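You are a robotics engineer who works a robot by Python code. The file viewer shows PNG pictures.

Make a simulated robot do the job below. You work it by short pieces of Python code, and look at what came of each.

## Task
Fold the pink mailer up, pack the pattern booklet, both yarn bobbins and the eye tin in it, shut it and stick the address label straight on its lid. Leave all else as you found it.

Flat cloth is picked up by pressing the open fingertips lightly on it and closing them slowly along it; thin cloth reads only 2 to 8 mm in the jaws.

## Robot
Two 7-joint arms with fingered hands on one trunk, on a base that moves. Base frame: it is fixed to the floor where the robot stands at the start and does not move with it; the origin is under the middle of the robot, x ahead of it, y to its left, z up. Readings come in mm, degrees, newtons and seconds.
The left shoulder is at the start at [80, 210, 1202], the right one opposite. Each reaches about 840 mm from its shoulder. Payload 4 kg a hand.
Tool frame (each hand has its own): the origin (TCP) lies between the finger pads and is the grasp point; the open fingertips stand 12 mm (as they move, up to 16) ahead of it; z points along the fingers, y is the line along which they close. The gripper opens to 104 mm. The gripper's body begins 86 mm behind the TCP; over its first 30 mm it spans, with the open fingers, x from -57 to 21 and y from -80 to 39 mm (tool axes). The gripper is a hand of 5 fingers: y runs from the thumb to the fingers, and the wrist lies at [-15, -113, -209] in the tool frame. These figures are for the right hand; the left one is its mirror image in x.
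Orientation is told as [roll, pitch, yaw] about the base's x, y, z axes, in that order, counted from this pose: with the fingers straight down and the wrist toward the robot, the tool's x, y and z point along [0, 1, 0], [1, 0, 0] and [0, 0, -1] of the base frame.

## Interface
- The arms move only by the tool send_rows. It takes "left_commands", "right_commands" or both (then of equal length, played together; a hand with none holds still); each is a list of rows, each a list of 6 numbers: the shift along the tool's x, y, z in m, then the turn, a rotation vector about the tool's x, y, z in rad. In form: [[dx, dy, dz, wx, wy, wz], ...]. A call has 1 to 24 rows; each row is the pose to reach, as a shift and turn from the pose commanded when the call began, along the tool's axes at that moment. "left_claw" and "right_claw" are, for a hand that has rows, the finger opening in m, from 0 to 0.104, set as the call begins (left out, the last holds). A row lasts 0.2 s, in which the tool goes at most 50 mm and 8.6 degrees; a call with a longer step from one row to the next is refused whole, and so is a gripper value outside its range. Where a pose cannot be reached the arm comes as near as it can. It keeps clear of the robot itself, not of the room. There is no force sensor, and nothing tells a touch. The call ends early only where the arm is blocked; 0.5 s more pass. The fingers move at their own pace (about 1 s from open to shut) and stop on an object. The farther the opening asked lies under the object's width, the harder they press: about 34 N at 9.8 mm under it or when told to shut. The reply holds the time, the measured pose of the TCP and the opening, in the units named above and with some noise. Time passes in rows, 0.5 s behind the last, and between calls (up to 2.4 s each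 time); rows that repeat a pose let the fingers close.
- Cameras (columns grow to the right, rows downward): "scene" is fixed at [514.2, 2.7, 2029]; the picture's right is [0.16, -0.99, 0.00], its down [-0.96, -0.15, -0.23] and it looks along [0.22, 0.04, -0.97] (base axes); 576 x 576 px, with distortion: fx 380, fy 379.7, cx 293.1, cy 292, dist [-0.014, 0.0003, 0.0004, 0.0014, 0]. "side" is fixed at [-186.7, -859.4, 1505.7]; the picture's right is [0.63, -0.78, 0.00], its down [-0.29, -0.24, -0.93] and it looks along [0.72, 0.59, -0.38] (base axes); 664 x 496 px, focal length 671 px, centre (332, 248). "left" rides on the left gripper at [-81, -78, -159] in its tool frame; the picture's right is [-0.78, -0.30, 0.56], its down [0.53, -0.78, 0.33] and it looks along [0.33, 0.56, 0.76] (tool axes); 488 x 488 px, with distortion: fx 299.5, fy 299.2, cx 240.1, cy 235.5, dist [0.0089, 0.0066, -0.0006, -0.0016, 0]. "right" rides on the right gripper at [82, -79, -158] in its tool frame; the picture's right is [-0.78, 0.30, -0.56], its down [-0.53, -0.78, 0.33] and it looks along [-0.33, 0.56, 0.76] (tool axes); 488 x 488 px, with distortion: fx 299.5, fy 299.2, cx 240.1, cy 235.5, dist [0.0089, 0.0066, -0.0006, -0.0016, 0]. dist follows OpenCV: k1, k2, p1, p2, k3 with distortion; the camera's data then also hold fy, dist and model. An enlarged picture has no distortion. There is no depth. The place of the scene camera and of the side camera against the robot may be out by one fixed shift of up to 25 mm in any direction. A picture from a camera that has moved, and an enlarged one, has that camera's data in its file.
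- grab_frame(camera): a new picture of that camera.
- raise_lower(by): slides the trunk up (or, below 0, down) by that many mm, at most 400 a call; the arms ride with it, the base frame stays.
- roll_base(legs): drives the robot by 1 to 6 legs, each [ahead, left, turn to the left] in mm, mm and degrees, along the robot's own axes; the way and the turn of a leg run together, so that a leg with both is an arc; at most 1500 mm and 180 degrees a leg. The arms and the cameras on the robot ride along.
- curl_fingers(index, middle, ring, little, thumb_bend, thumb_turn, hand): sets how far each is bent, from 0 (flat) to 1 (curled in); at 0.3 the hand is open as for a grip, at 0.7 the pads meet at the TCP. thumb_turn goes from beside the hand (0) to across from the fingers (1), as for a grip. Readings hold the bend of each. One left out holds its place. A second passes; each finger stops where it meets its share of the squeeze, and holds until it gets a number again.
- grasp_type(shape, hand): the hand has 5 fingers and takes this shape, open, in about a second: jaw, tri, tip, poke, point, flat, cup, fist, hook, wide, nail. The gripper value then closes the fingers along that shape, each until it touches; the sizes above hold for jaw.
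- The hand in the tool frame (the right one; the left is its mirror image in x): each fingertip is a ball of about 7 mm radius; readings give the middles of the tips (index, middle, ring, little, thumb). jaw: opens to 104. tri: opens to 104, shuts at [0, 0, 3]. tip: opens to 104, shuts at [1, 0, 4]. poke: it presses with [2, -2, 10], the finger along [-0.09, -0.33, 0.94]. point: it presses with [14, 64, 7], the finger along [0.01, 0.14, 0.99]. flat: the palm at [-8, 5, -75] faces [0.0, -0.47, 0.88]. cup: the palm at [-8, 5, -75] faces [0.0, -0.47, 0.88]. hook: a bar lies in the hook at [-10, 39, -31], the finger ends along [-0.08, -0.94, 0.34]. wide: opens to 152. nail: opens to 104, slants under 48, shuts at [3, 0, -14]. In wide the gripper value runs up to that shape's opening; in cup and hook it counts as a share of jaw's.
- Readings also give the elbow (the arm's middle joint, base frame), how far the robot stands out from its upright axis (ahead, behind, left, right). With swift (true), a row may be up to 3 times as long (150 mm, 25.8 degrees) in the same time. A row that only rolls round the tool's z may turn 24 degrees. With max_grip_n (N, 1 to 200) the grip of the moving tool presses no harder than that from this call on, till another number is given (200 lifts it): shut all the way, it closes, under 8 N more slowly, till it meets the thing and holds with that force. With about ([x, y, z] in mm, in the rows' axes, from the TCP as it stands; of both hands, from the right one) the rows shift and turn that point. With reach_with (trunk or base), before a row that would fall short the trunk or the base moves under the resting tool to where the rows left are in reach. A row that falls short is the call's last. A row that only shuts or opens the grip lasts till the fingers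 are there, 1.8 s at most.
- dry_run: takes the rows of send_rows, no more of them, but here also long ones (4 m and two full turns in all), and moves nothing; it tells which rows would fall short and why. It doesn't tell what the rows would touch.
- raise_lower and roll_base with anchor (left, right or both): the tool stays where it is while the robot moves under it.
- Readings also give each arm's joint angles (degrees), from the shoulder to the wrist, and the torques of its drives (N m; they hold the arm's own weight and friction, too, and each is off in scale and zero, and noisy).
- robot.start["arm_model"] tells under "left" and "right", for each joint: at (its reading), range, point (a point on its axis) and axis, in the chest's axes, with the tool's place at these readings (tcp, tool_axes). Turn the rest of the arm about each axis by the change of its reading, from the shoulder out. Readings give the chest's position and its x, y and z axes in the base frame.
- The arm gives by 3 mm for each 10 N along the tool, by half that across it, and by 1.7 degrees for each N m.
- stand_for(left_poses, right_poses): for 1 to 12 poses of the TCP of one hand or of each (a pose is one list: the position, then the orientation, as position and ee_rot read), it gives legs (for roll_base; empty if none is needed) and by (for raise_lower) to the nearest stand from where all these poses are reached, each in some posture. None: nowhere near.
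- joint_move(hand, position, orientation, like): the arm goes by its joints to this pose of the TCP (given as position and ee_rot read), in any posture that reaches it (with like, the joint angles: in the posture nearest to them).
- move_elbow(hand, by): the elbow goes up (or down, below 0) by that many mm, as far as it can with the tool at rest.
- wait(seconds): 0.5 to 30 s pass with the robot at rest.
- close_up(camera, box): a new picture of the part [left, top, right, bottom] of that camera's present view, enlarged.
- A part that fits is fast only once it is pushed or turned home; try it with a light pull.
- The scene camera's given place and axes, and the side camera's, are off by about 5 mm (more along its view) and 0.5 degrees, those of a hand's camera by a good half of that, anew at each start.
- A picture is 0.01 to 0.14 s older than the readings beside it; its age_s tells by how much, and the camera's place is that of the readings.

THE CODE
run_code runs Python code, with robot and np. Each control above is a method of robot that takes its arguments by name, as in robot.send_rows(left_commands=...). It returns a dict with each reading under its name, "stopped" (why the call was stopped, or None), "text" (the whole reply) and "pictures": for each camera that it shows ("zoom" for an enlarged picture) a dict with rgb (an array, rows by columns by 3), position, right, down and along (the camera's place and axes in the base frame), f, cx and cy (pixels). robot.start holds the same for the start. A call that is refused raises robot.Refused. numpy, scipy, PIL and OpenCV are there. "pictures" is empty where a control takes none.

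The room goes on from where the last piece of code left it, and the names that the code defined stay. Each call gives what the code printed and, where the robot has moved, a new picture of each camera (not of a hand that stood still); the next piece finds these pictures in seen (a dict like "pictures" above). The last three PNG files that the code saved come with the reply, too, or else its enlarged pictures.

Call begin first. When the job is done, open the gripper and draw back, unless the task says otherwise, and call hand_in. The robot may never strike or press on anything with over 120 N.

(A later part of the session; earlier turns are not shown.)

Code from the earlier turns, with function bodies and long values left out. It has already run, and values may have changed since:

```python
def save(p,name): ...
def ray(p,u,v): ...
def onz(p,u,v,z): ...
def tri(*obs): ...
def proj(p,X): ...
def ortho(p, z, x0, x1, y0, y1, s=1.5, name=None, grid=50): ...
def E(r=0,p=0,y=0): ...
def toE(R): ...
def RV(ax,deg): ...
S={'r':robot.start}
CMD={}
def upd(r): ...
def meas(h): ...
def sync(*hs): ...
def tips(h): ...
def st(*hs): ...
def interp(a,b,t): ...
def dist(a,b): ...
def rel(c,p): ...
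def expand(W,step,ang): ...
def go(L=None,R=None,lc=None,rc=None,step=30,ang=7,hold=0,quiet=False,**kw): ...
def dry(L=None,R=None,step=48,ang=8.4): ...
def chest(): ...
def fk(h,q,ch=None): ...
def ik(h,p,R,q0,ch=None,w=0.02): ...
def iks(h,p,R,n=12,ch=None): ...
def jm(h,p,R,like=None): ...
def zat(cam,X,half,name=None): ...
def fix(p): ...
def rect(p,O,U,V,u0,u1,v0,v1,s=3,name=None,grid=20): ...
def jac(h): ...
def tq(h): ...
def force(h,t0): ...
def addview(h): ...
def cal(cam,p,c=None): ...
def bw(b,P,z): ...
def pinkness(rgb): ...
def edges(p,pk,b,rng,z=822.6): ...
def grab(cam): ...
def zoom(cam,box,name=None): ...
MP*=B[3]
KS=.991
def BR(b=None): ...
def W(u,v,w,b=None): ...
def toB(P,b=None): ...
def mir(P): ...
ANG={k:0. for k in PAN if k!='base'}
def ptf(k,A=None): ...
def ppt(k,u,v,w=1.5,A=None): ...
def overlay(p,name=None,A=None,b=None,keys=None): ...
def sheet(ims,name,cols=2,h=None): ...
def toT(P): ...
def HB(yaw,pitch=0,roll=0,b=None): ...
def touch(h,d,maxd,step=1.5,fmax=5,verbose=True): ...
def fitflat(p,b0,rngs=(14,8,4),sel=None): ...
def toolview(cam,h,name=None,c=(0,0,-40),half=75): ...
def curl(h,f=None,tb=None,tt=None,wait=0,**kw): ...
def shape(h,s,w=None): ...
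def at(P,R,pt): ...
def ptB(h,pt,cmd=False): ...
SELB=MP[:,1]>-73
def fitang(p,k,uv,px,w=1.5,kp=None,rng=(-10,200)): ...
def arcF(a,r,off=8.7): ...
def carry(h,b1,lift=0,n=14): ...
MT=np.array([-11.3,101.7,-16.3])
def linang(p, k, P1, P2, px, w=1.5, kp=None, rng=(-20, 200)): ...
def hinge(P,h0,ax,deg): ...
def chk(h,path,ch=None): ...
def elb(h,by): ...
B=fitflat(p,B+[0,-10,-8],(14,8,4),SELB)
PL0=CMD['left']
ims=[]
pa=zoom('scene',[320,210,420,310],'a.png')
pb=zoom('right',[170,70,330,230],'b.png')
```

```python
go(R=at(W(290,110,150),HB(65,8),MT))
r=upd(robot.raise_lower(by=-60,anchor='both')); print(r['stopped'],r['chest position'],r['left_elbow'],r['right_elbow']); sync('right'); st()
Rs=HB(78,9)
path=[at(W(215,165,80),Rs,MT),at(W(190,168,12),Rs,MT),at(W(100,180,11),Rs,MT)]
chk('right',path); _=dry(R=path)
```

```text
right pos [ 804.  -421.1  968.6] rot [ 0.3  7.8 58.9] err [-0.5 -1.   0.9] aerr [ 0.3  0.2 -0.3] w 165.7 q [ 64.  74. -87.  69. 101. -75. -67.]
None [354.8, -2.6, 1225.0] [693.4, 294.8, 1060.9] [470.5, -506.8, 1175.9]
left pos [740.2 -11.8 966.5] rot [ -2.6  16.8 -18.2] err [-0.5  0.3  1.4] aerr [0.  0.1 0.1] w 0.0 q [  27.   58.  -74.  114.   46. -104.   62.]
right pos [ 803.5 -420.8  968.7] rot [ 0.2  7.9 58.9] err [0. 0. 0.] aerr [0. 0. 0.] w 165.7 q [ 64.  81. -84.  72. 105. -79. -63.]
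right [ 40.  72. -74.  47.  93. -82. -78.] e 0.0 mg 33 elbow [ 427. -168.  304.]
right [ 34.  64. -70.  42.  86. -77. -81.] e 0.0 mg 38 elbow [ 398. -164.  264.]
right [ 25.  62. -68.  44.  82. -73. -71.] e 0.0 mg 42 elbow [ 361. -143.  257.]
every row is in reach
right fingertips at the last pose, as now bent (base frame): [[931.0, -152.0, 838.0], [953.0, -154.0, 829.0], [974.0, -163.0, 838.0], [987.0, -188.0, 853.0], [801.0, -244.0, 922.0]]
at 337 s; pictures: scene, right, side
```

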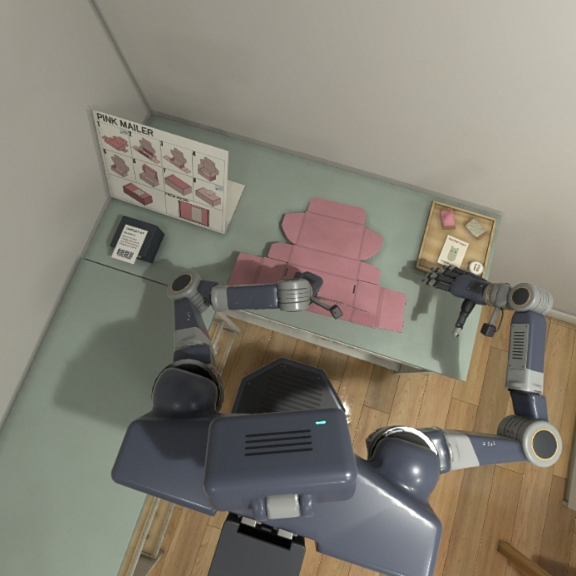

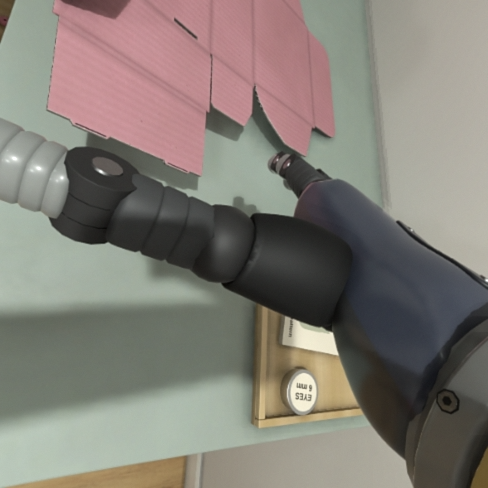

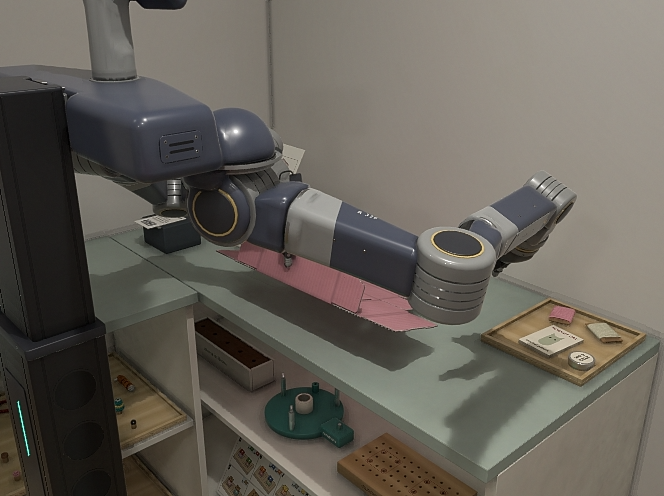

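```python
curl('right',little=None,f=[None,None,None,.38])
go(R=path[:2]); ims=[zat('right',W(140,170,30),110)['rgb']]
go(R=at(W(95,178,11),Rs,MT),step=8); ims.append(zat('right',W(140,170,30),110)['rgb']); sheet(ims,'a.png')
```

```text
right [0.0, 0.03, 0.0, 0.36, 0.08, 0.01] [[11.6, 95.9, -24.3], [-10.2, 101.6, -16.3], [-33.4, 98.4, -24.0], [-43.6, 51.2, -16.2], [107.4, -43.3, -87.6]]
right pos [ 893.5 -337.4  830.8] rot [-0.2  9.1 72.4] err [ 1.   1.  -0.7] aerr [-0.2 -0.2  0.2] w 165.7 q [ 37.  69. -86.  44. 101. -71. -81.]
right pos [ 913.1 -246.3  829.5] rot [ 0.1  9.4 71.3] err [ 1.  -1.4 -1. ] aerr [-0.3  0.2 -0.9] w 164.3 q [ 28.  70. -88.  46. 100. -65. -68.]
at 344 s; pictures: scene, right, side, a.png
```

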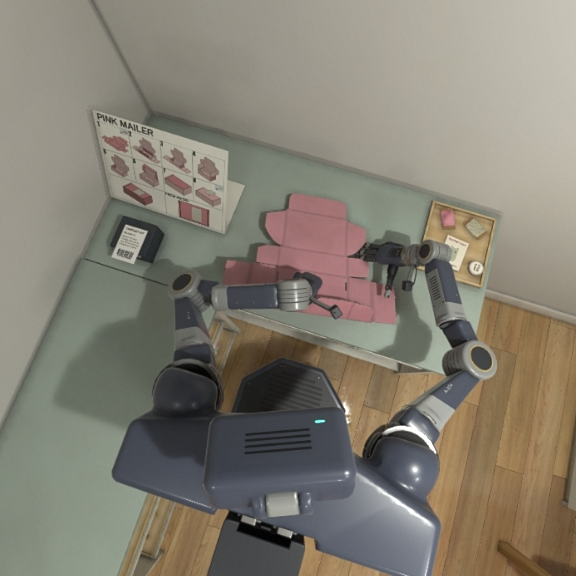

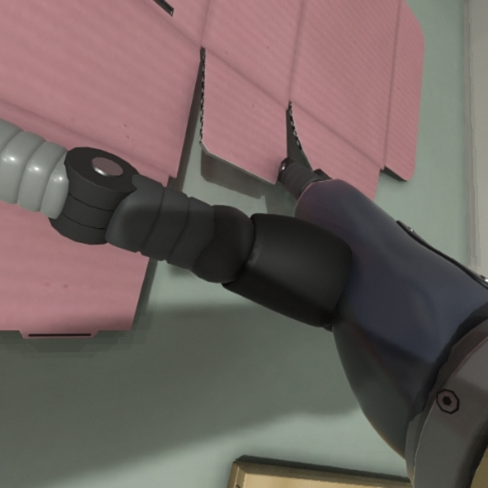

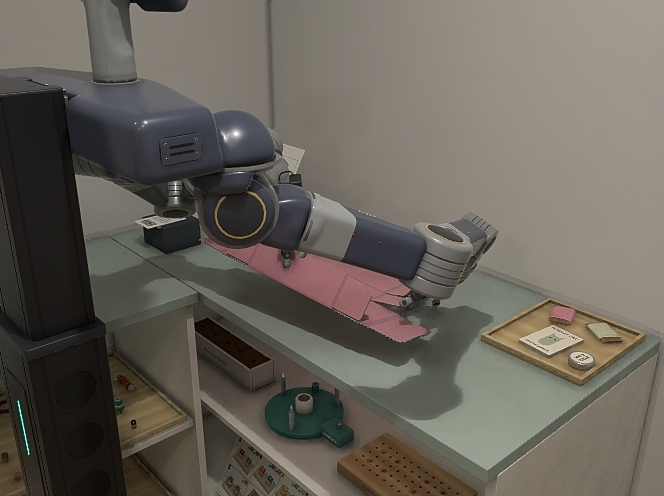

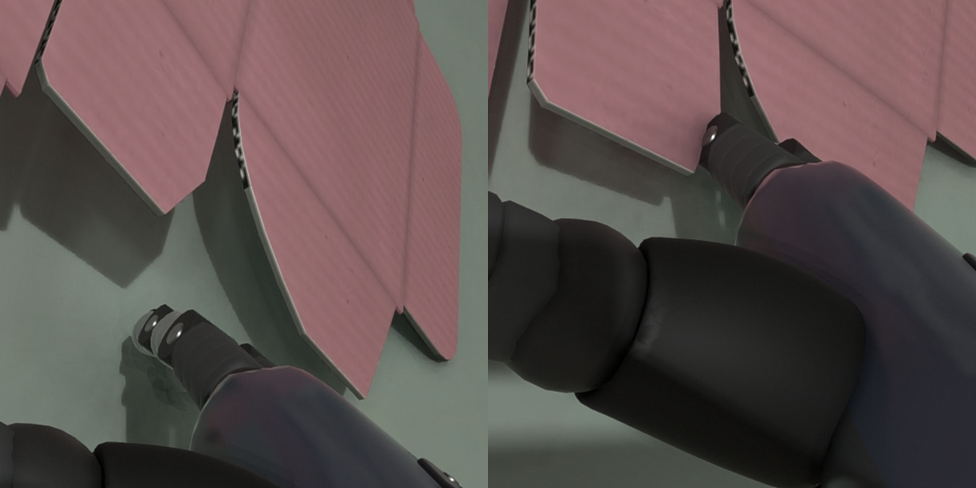

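```python
go(R=at(W(97,178,12),HB(78,2),MT),ang=3)
go(L=[(PL0[0]+[0,0,dz]+BR()@[0,dz*.1,0],RV(BR()[:,0],-dz*.12)@PL0[1]) for dz in (75,50,25,8,0)],step=8)
SELS=(abs(MP[:,1])<73)
p=zoom('scene',[210,170,420,380]); Bold=B.copy(); B=fitflat(p,B+[-3,8,8],(20,14,8,4),SELS)
sheet([overlay(p),overlay(grab('right')),overlay(grab('left'))],'a.png',3); print(toB(tips('right')))
```

```text
right pos [ 914.8 -248.4  816.4] rot [ 0.1  2.1 71. ] err [ 2.6 -2.2 -2.6] aerr [-0.1  0.1 -1.2] w 164.1 q [ 30.  66. -84.  44. 104. -64. -76.]
left pos [726.6 -10.2 865.2] rot [ -0.1   5.2 -17.6] err [0.8 0.4 0.1] aerr [-0.   0.2  0.2] w 0.0 q [  40.   46. -103.  118.   16.  -88.   67.]
fit [794.4 -34.4  -2.4] 28 0.35
[[105.1 147.1  26.8]
 [109.3 162.6  10.3]
 [118.9 183.2  19.6]
 [169.6 180.   12.9]
 [216.5  11.4  86.8]]
at 350 s; pictures: scene, right, left, side, a.png
```

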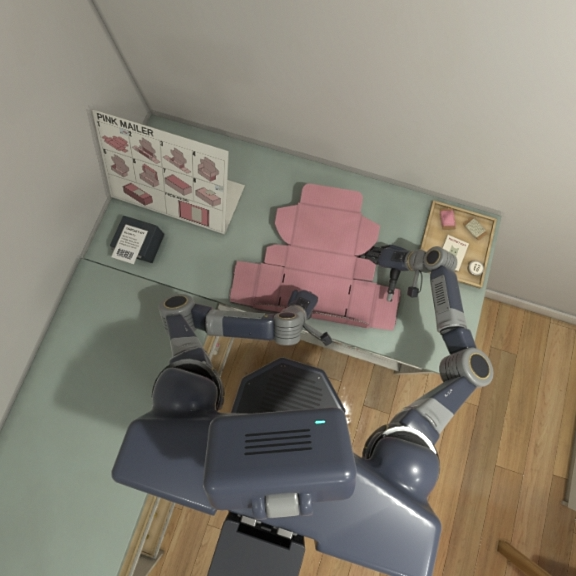

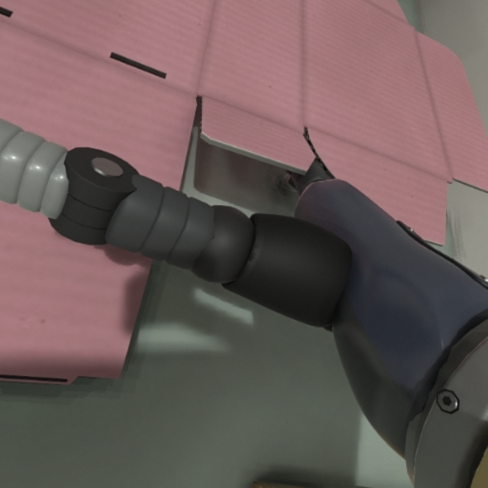

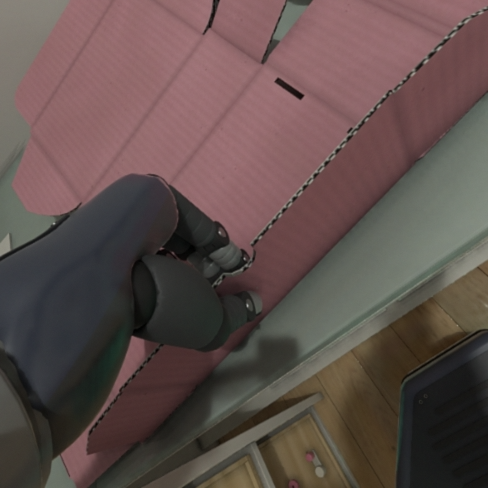

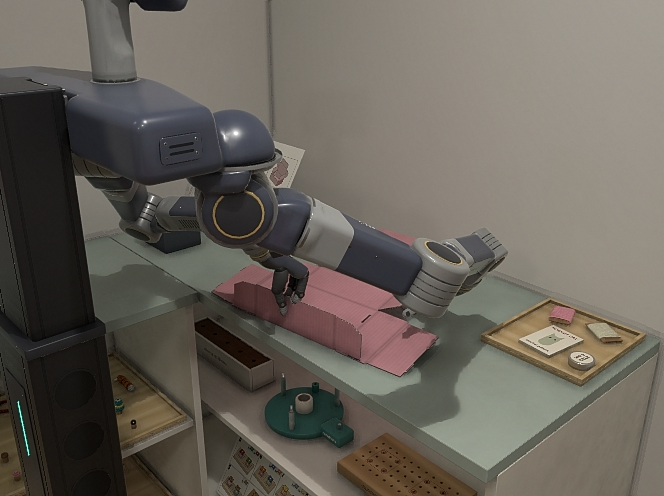

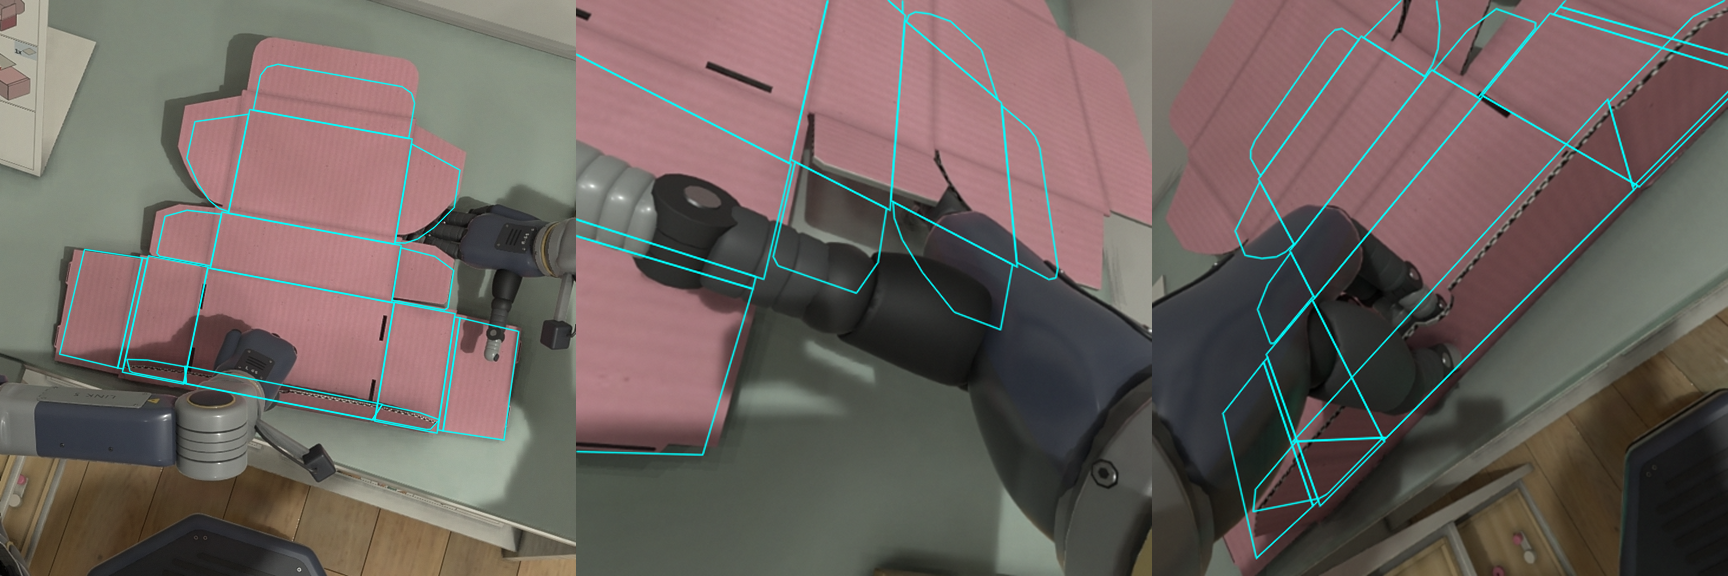

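```python
go(lc=45,hold=1,max_grip_n=200,quiet=True)
p,R=CMD['left']; go(L=(p+[0,0,80],R))
curl('left',f=[0.02,0.07,0.02,0],tb=.3,tt=.97,wait=1)
ML=np.array(S['r']['left_fingertips'][1]); print(ML)
Rh=HB(-8,14)
path=[at(W(20,10,130),Rh,ML),at(W(20,10,45),Rh,ML),at(W(20,10,10),Rh,ML)]
chk('left',path)
go(L=path[:2]); print(toB(tips('left')))
sheet([overlay(grab('right')),overlay(grab('left'))],'a.png',3)
```

```text
left pos [725.5 -13.  945.4] rot [ -0.1   5.2 -17.8] err [-0.3 -2.4  0.3] aerr [-0.   0.2  0. ] w 44.6 q [  30.   52.  -85.  124.   27. -103.   66.]
left [0.01, 0.07, 0.02, 0.0, 0.31, 0.96] [[-12.4, 93.7, -22.7], [11.1, 96.4, -11.6], [32.7, 95.1, -22.0], [53.1, 75.8, -36.3], [-5.0, -59.8, 1.7]]
[ 11.1  96.4 -11.6]
left [ 17.  90. -97. 115.  64. -87.  99.] e 0.0 mg 28 elbow [-289.  -50.  406.]
left [  18.   74. -106.  111.   46.  -84.   98.] e 0.0 mg 31 elbow [-292.  -61.  326.]
left [  20.   65. -107.  107.   37.  -84.   94.] e 0.0 mg 31 elbow [-298.  -80.  278.]
left pos [706.  -48.3 876.8] rot [  0.   14.4 -10.5] err [-0.8  0.1  0. ] aerr [ 0.1  0.4 -0.1] w 141.0 q [ 21.  55. -93. 111.  33. -97.  83.]
[[  43.2    7.2   54.7]
 [  20.1    9.2   44.4]
 [  -0.2   14.9   54.1]
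 [ -23.4    1.4   73.4]
 [  14.2 -146.2   70.3]]
at 357 s; pictures: scene, right, left, side, a.png
```

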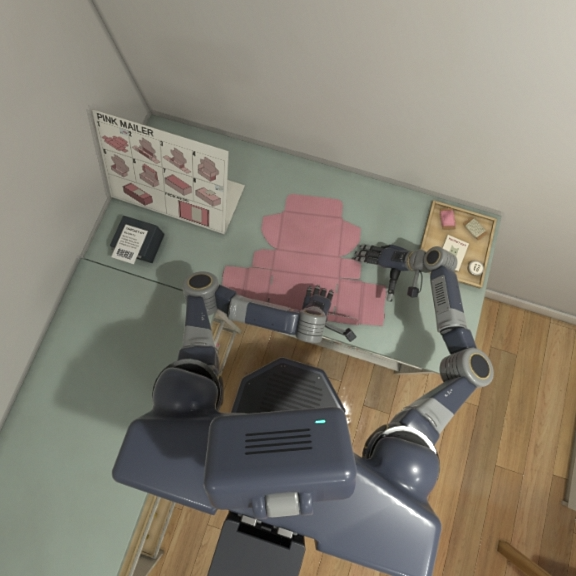

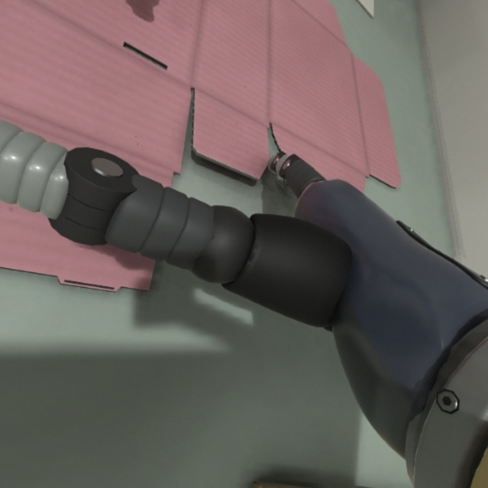

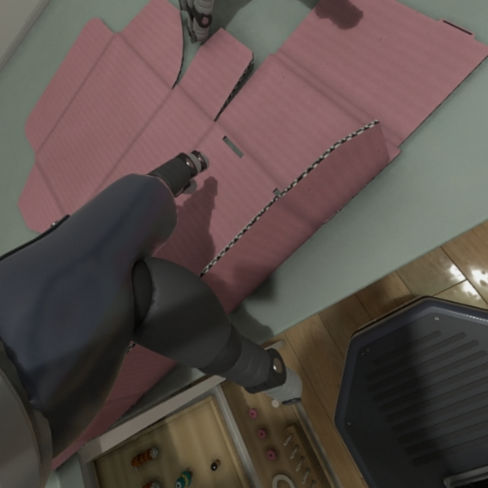

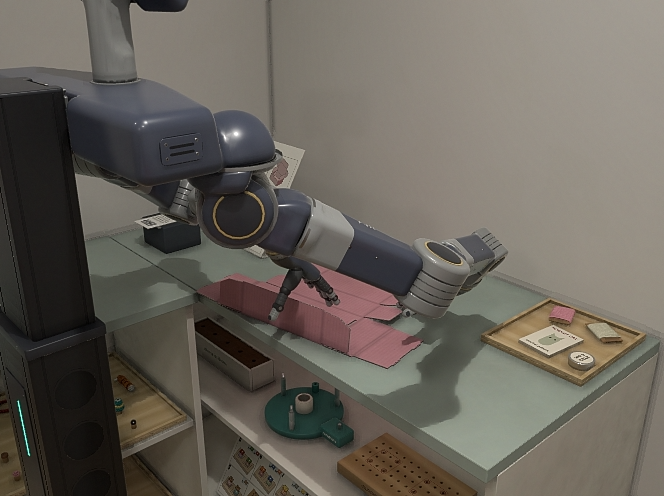

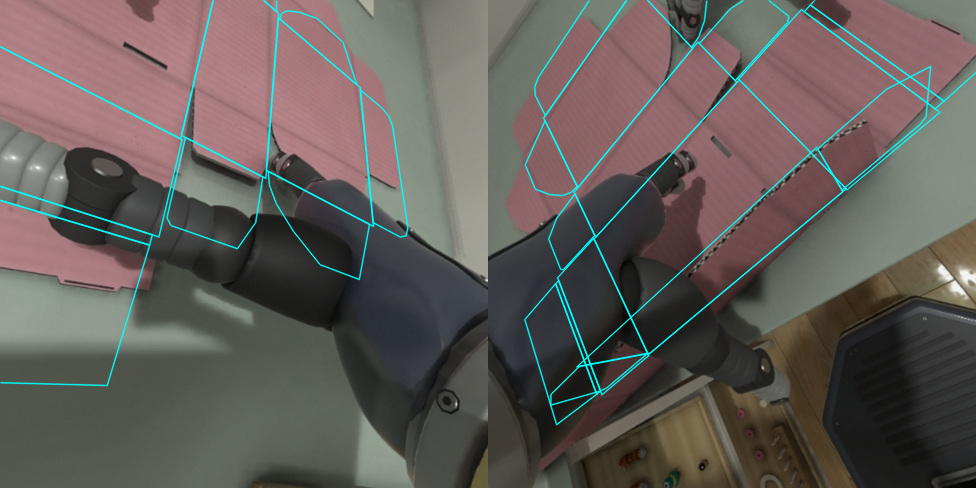

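```python
p=zoom('scene',[210,170,420,380]); B=fitflat(p,[793,5,2],(25,14,8,4),SELB); print(toT(W(0,0,0)))
sheet([overlay(p),overlay(zat('right',W(160,170,10),100)),overlay(zat('left',W(160,170,10),90)),overlay(zat('side',W(160,0,10),70))],'a.png',2); print(toB(tips('right')))
```

```text
fit [786.9   6.8   1.4] 142 0.26
[252.4 105.4   0. ]
[[159.4 138.4  19.2]
 [161.  161.5  10.6]
 [172.  181.4  19.9]
 [222.4 174.9  13.2]
 [258.1   3.6  87.1]]
at 357 s; pictures: a.png
```

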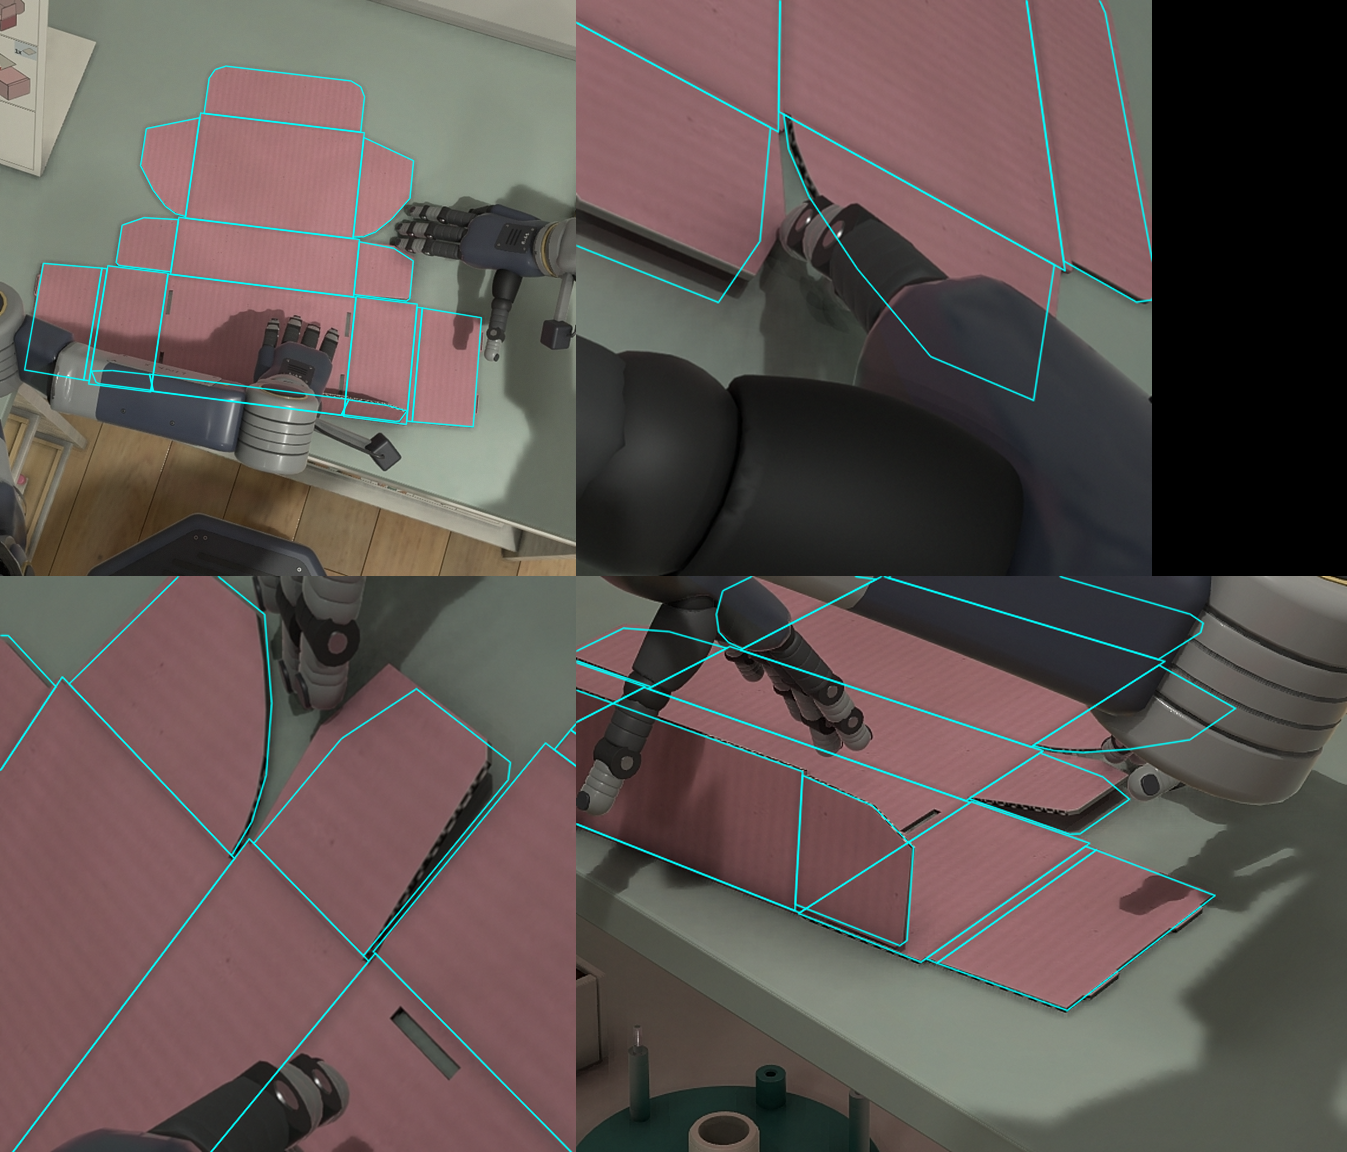

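```python
go(R=[at(W(200,150,14),HB(75,2),MT),at(W(220,130,110),HB(70,2),MT)])
p,R=CMD['left']; go(L=(p+[0,0,110],R))
shape('left','jaw',104)
go(L=[(W(-10,-20,170),HB(-50,0)),(W(10,-15,120),HB(-85,-1)),(W(10,-15,20),HB(-85,-1))])
go(L=(W(10,-15,6),HB(-85,-1)),step=4)
shape('right','nail',40); curl('right',f=[None,0,0,0],tb=0,tt=0,wait=1.5)
IN=np.array([1,23,-6.]); Rk=HB(-19,3)
e0=np.array([122*KS,273.4*KS]); nk=np.array([.336,.942])
path=[at(W(*(e0+nk*10),60),Rk,IN),at(W(*(e0+nk*10),5),Rk,IN),at(W(121,125,195),HB(-19,-12),IN)]
chk('right',path)
```

```text
right pos [ 879.8 -303.5  915.5] rot [-0.3  2.2 71.5] err [ 0.9 -0.3 -1.5] aerr [-0.3 -0.2  0.1] w 165.8 q [ 44.  74. -83.  60. 105. -74. -70.]
left pos [708.1 -50.2 986.7] rot [  0.   14.3 -10.5] err [ 1.3 -1.8 -0.1] aerr [ 0.1  0.3 -0.1] w 141.3 q [  16.   75.  -81.  115.   56. -105.   89.]
left jaw [[-6.1, 58.5, 2.6], [11.4, 58.8, 4.1], [27.6, 60.0, 0.5], [42.9, 56.2, -18.8], [0.2, -59.5, 1.3]]
left pos [771.8  -3.6 839.9] rot [  0.   -1.1 -83.6] err [-0.3 -0.   0.2] aerr [-0.1 -0.   0. ] w 103.4 q [  51.   60. -103.   98.   76.  -48.  -30.]
left pos [772.3  -5.9 832.1] rot [  0.3  -1.9 -83.5] err [ 0.2 -2.3  6.4] aerr [-0.9 -0.4  0.1] w 102.9 q [  51.   58. -104.   97.   76.  -47.  -32.]
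right nail [[0.4, 27.2, -13.7], [-9.0, -3.5, -47.0], [-24.9, -6.8, -55.6], [-35.8, -7.6, -62.0], [0.4, -28.1, -15.0]]
right [0.65, 0.16, 0.21, 0.28, 0.12, 0.23] [[1.6, 27.7, -13.2], [-11.6, 83.3, -7.1], [-30.5, 72.9, -11.9], [-49.0, 60.0, -27.5], [96.3, -58.1, -54.9]]
right [-11.  71. -62.  25.  31. -60.  51.] e 0.0 mg 23 elbow [ 232. -112.  292.]
right [-18.  66. -35.  13.   8. -51.  46.] e 0.1 mg 11 elbow [ 191. -126.  265.]
right [ -3.  44. -40.  95. -10. -98.  48.] e 0.1 mg 17 elbow [ 254. -198.  174.]
at 376 s; pictures: scene, right, left, side
```

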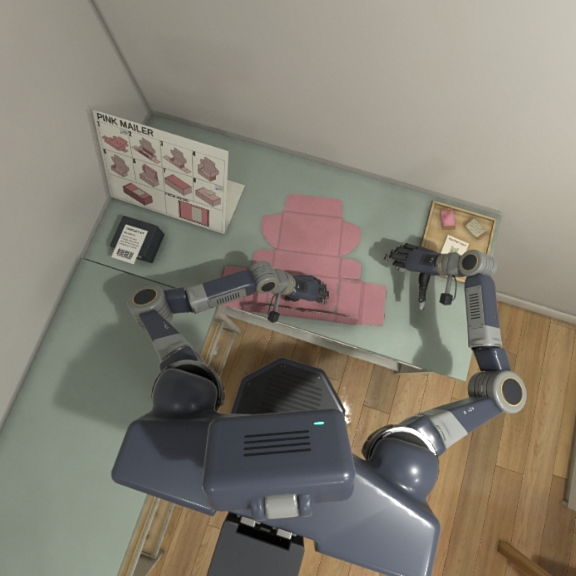

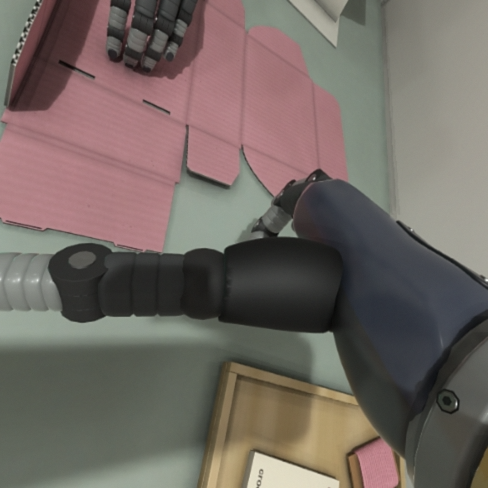

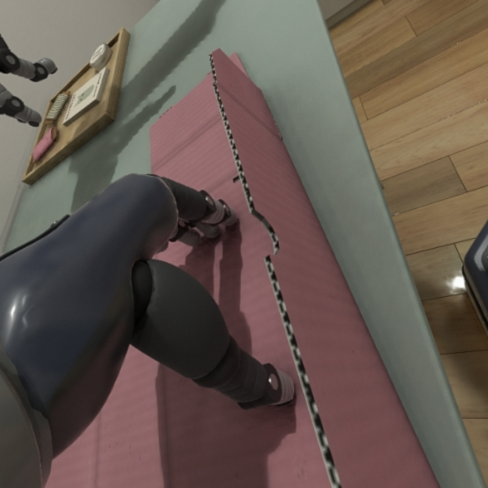

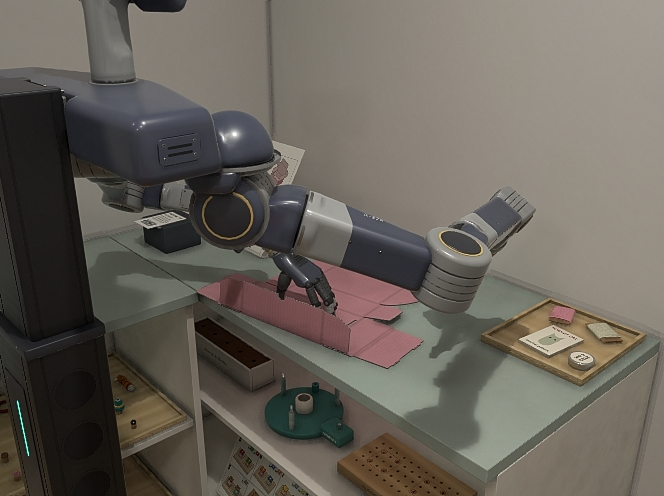

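```python
curl('right',f=[None,0,0,0],tb=0,tt=0,wait=1)
Rk=HB(-6,3)
path=[at(W(*(e0+nk*10),60),Rk,IN),at(W(*(e0+nk*10),5),Rk,IN),at(W(121,125,195),HB(-6,-12),IN)]
chk('right',path)
go(R=[at(W(190,200,110),HB(30,2),IN),path[0]])
p=zoom('scene',[210,170,420,380]); B=fitflat(p,B,(8,4),SELB)
go(R=at(W(*(e0+nk*9),6),Rk,IN))
sheet([overlay(zat('right',W(*e0,5),70)),overlay(zat('side',W(*e0,5),40))],'a.png'); print(toB(tips('right')))
```

```text
right [0.65, 0.01, 0.0, 0.01, 0.0, 0.02] [[1.6, 27.7, -13.2], [-11.1, 106.8, -19.2], [-32.2, 98.1, -24.0], [-52.7, 75.3, -36.0], [106.6, -45.4, -89.8]]
right [ -6.  69. -61.  30.  37. -56.  35.] e 0.0 mg 28 elbow [ 256. -118.  284.]
right [-13.  64. -40.  20.  20. -48.  29.] e 0.0 mg 18 elbow [ 219. -130.  254.]
right [-17.  35. -12.  99. -13. -89.  21.] e 0.1 mg 26 elbow [ 204. -236.  144.]
right pos [1046.  -107.6  874.3] rot [ 0.   2.9 -4.4] err [-0.9  2.1 -0.6] aerr [-0.  -0.1  0.2] w 134.1 q [ -3.  78. -97.  33.  66. -48.  44.]
fit [786.9   6.5   1.4] 116 0.23
right pos [1045.  -107.2  819.5] rot [-0.1  2.7 -4.4] err [-0.9  2.6 -1.4] aerr [-0.1 -0.3  0.2] w 134.1 q [ -7.  72. -96.  24.  65. -43.  41.]
[[121.1 283.6  11.7]
 [141.7 361.2  14. ]
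 [161.9 350.7  19.2]
 [180.  326.5  32.3]
 [  9.5 225.1  91.5]]
at 385 s; pictures: scene, right, side, a.png
```

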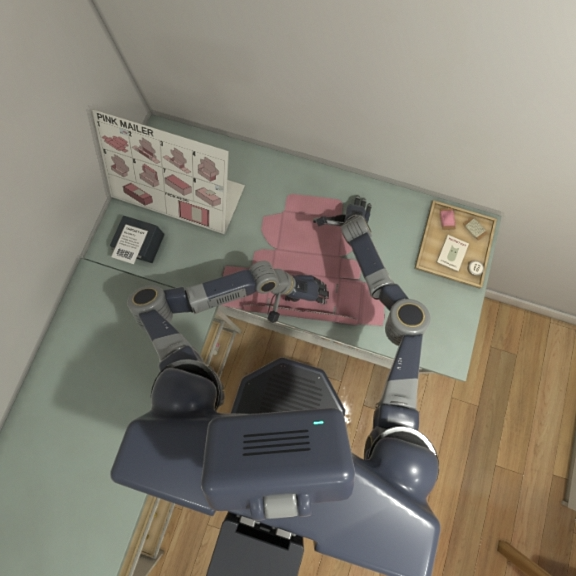

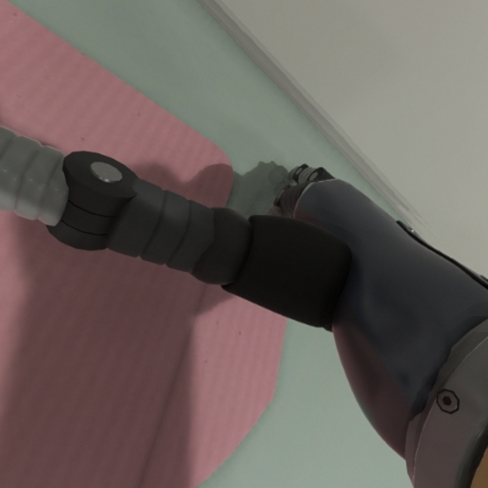

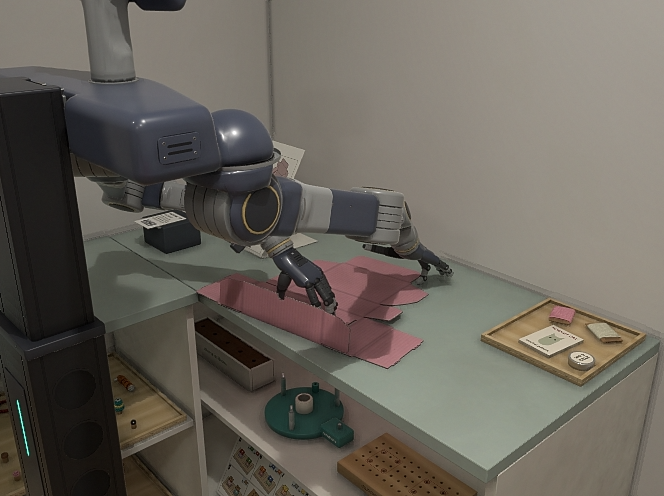

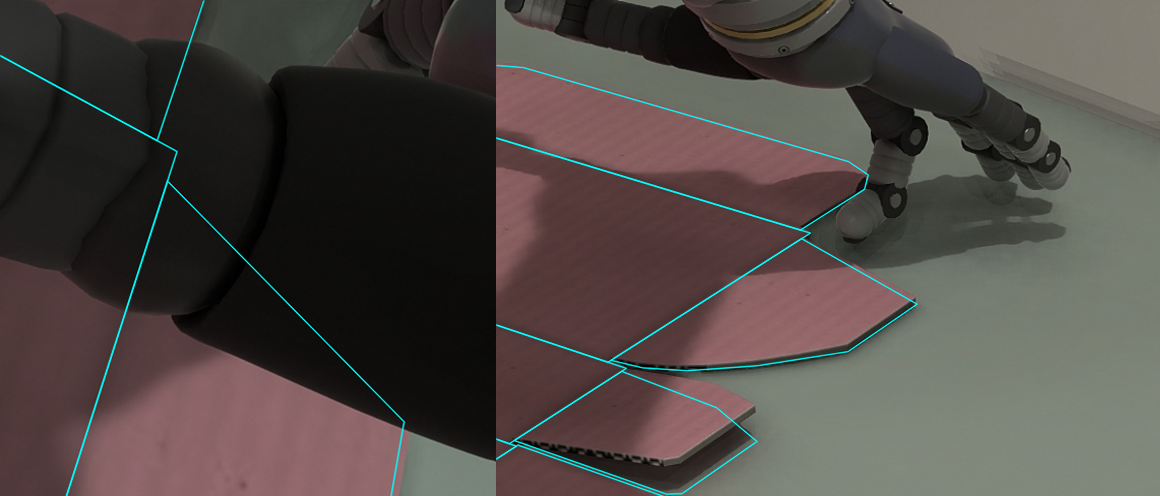

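```python
e0=np.array([130*KS,270.6*KS])
go(R=at(W(*(e0+nk*7),5),Rk,IN),quiet=True)
touch('right',[0,0,-1],10,step=1,fmax=2.5); w0=ptB('right',IN,1)[2]; print(ptB('right',IN))
ims=[]
for dv,w in [(2,w0),(-2,w0),(-4,w0),(-5,w0+4),(-6,w0+9),(-7,w0+16)]:
    go(R=at(W(*(e0+nk*dv),w),Rk,IN),quiet=True,step=3); print(ptB('right',IN),S['r']['right_fingertips'][0])
    ims.append(overlay(zat('side',W(*e0,5),30),keys=['L','wr','T']))
sheet(ims,'a.png',3,400)
```

```text
right touch after 5.5 f [-1.2  0.2  3.3] cmd [129.7 251.5  -5.3] meas [128.2 250.1  -4.5]
[129.5 273.3   0.4]
[127.7 269.5  -0.2] [2.0, 26.3, -14.2]
[127.5 266.1   0.9] [0.7, 29.6, -13.8]
[127.4 265.8   0.6] [0.8, 29.5, -12.4]
[127.2 265.7   3.2] [2.0, 31.7, -13.4]
[126.6 262.1   6.3] [1.3, 32.6, -11.9]
[126.8 261.6  13.7] [1.3, 32.6, -11.9]
at 395 s; pictures: scene, right, side, a.png
```

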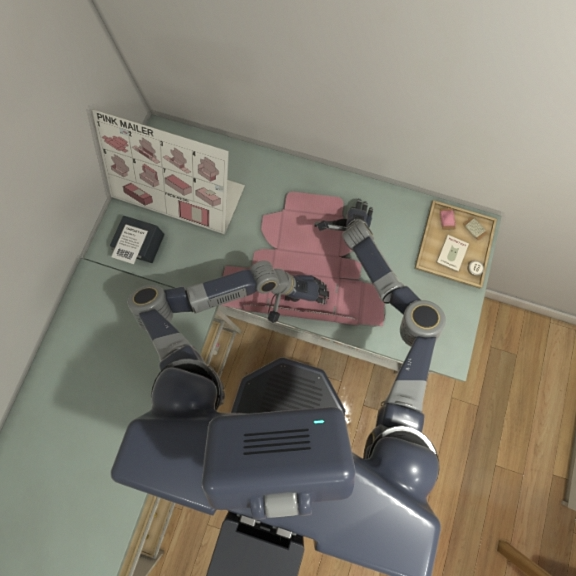

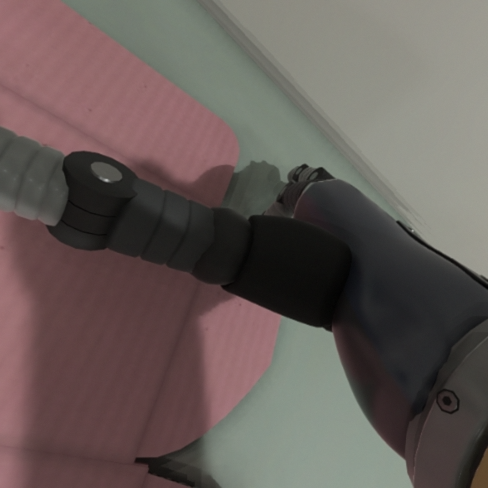

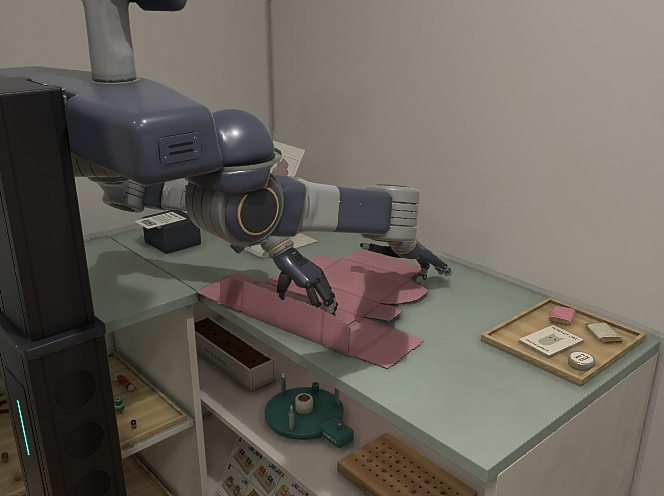

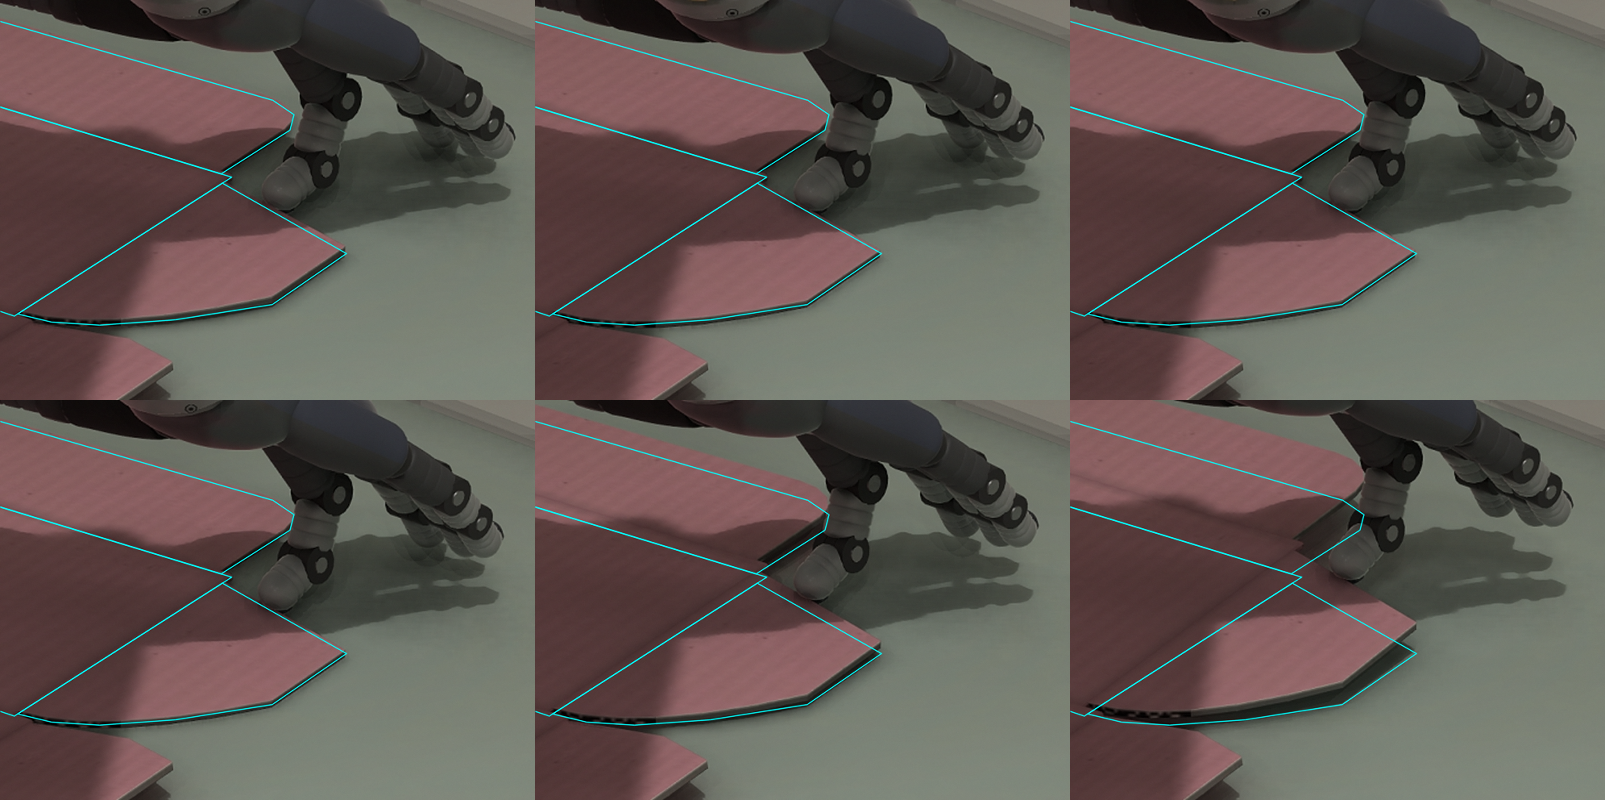

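```python
n=ptB('right',IN,1); r0=np.hypot(n[1]-71.9,n[2]-1.5); a0=np.degrees(np.arctan2(n[2]-1.5,n[1]-71.9)); print(n,r0,a0)
def lidpose(a):
    r=r0-(a-a0)*.05
    return at(W(n[0],71.9+r*np.cos(np.radians(a)),1.5+r*np.sin(np.radians(a))),RV(BR()[:,0],(a-a0)*.85)@Rk,IN)
chk('right',[lidpose(a) for a in (20,40,58)])
ims=[]
for a1,a2 in ((a0,18),(18,32)):
    go(R=[lidpose(a) for a in np.linspace(a1,a2,9)[1:]]); print(S['r']['right_fingertips'][0])
    ANG['K']=a2; ims.append(overlay(zat('side',W(100,200,60),80),keys=['K','L','wr','T']))
sheet(ims,'a.png')
```

```text
[126.5 261.6  15.5] 190.1865833973574 4.221470830750503
right [  6.  54. -61.  59.  13. -55.  48.] e 0.0 mg 57 elbow [ 301. -168.  218.]
right [  6.  34. -44.  80. -15. -51.  45.] e 0.0 mg 64 elbow [ 274. -245.  145.]
right [ 12.  19. -46.  93. -37. -40.  53.] e 0.0 mg 54 elbow [ 263. -317.  114.]
right pos [1020.6 -113.   869.5] rot [ 1.1 -8.8 -4.6] err [ 0.4 -0.1 -0.8] aerr [-0.1 -0.1  0.1] w 138.4 q [   9.   77. -106.   57.   40.  -44.   74.]
[-0.1, 32.3, -12.7]
right pos [1000.7 -112.1  905.8] rot [  2.7 -20.6  -4.7] err [-1.8  1.3 -1.7] aerr [ 0.1 -0.1  0.4] w 134.5 q [  16.   78. -108.   73.   18.  -50.   94.]
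[1.3, 27.2, -13.3]
at 402 s; pictures: scene, right, side, a.png
```

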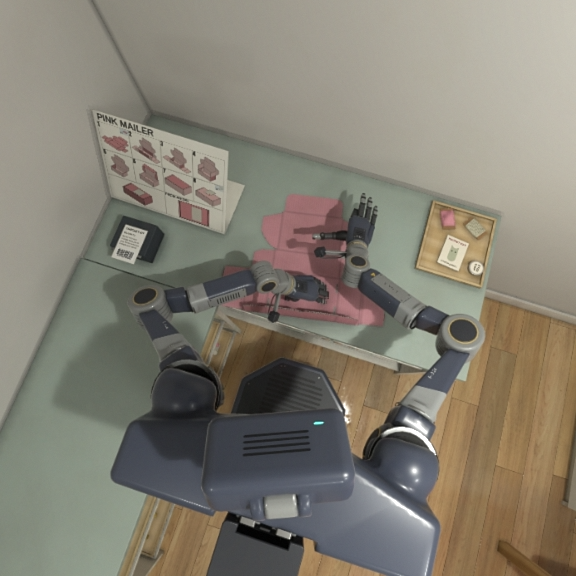

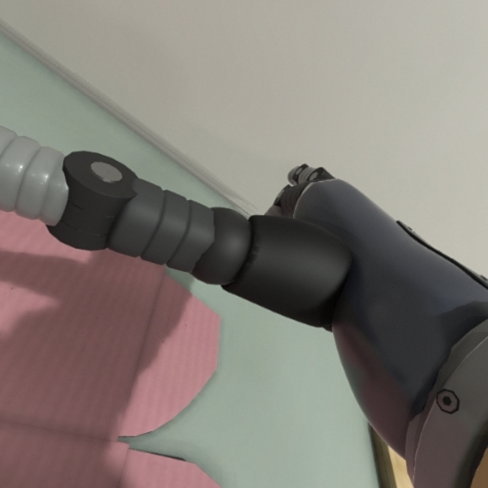

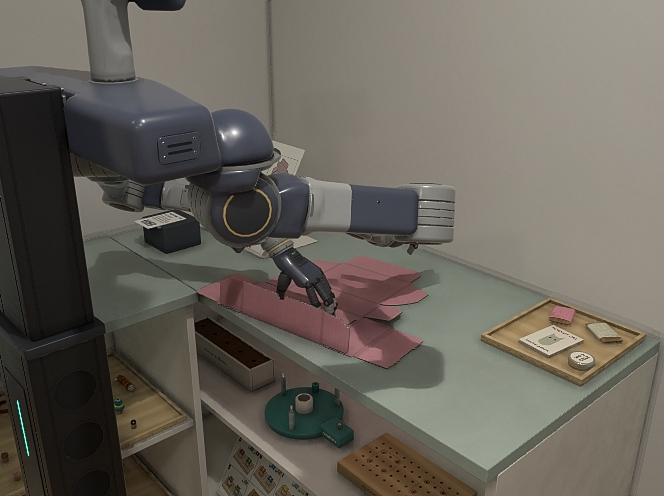

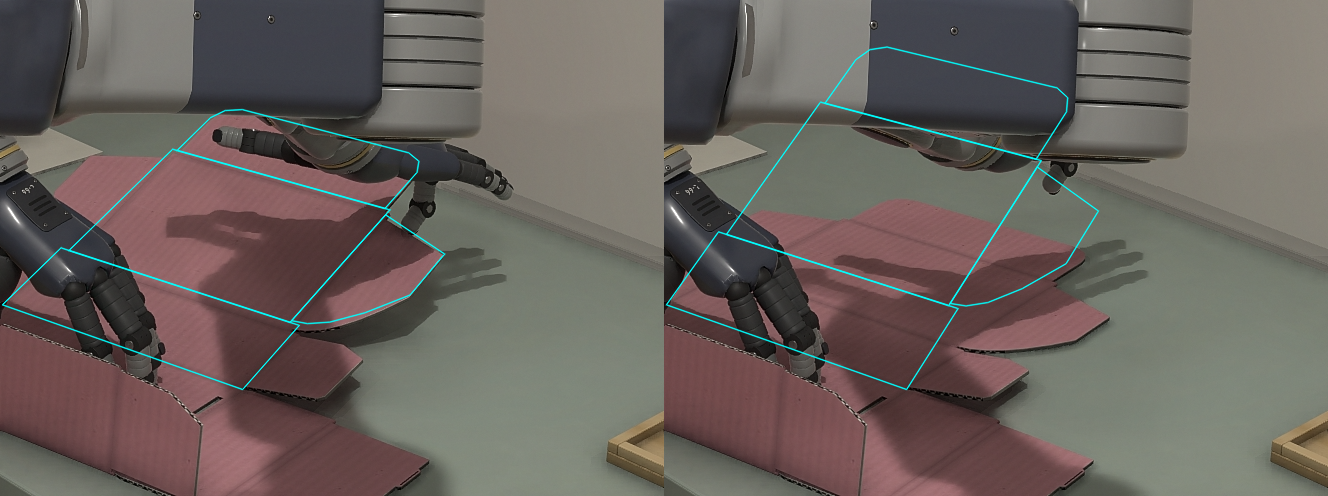

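```python
ANG['K']=0
go(R=[at(W(*(e0+nk*10),60),Rk,IN),at(W(*(e0+nk*8),6),Rk,IN)])
p=zoom('scene',[210,170,420,380]); B=fitflat(p,B,(8,4),SELB)
go(R=at(W(*(e0+nk*7),w0),Rk,IN),quiet=True,step=3)
ims=[]
def idef(): return S['r']['right_fingertips'][0][1]-27.2
for dv,w in [(0,w0),(-4,w0),(-5,w0+4),(-6,w0+9),(-7,w0+16)]:
    go(R=at(W(*(e0+nk*dv),w),Rk,IN),quiet=True,step=3); print(ptB('right',IN),idef())
ims.append(overlay(zat('side',W(*e0,5),30),keys=['L','wr','T']))
n=ptB('right',IN,1); r=np.hypot(n[1]-71.9,n[2]-1.5); a=np.degrees(np.arctan2(n[2]-1.5,n[1]-71.9))
while a<33:
    a+=2.5; r+=np.clip((idef()-4.5)*.7,-2.5,1.0)-.3
    go(R=at(W(n[0],71.9+r*np.cos(np.radians(a)),1.5+r*np.sin(np.radians(a))),Rk,IN),quiet=True,step=5); print(round(a),round(r,1),round(idef(),1),end=' | ')
    if idef()<0.8: break
ANG['K']=a; ims.append(overlay(zat('side',W(100,200,60),80),keys=['K','L','wr','T']))
sheet(ims,'a.png')
```

```text
right pos [1041.8 -116.4  818.6] rot [-0.2  2.8 -4.3] err [-0.6  1.1 -2.3] aerr [-0.2 -0.2  0.3] w 134.5 q [  -5.   73. -101.   27.   68.  -42.   43.]
fit [786.4   6.6   1.3] 112 0.25
[126.9 268.3   0.5] 1.1999999999999993
[126.1 266.2   1.2] 2.400000000000002
[126.9 264.    2.8] 3.900000000000002
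[125.9 262.2   8.9] 5.199999999999999
[127.1 262.1  15.3] 5.599999999999998
7 190.7 4.6 | 9 190.4 4.6 | 12 190.2 5.4 | 14 190.5 5.1 | 17 190.6 5.1 | 19 190.8 5.1 | 22 190.9 5.1 | 24 191.0 5.1 | 27 191.1 -0.7 |
at 419 s; pictures: scene, right, side, a.png
```

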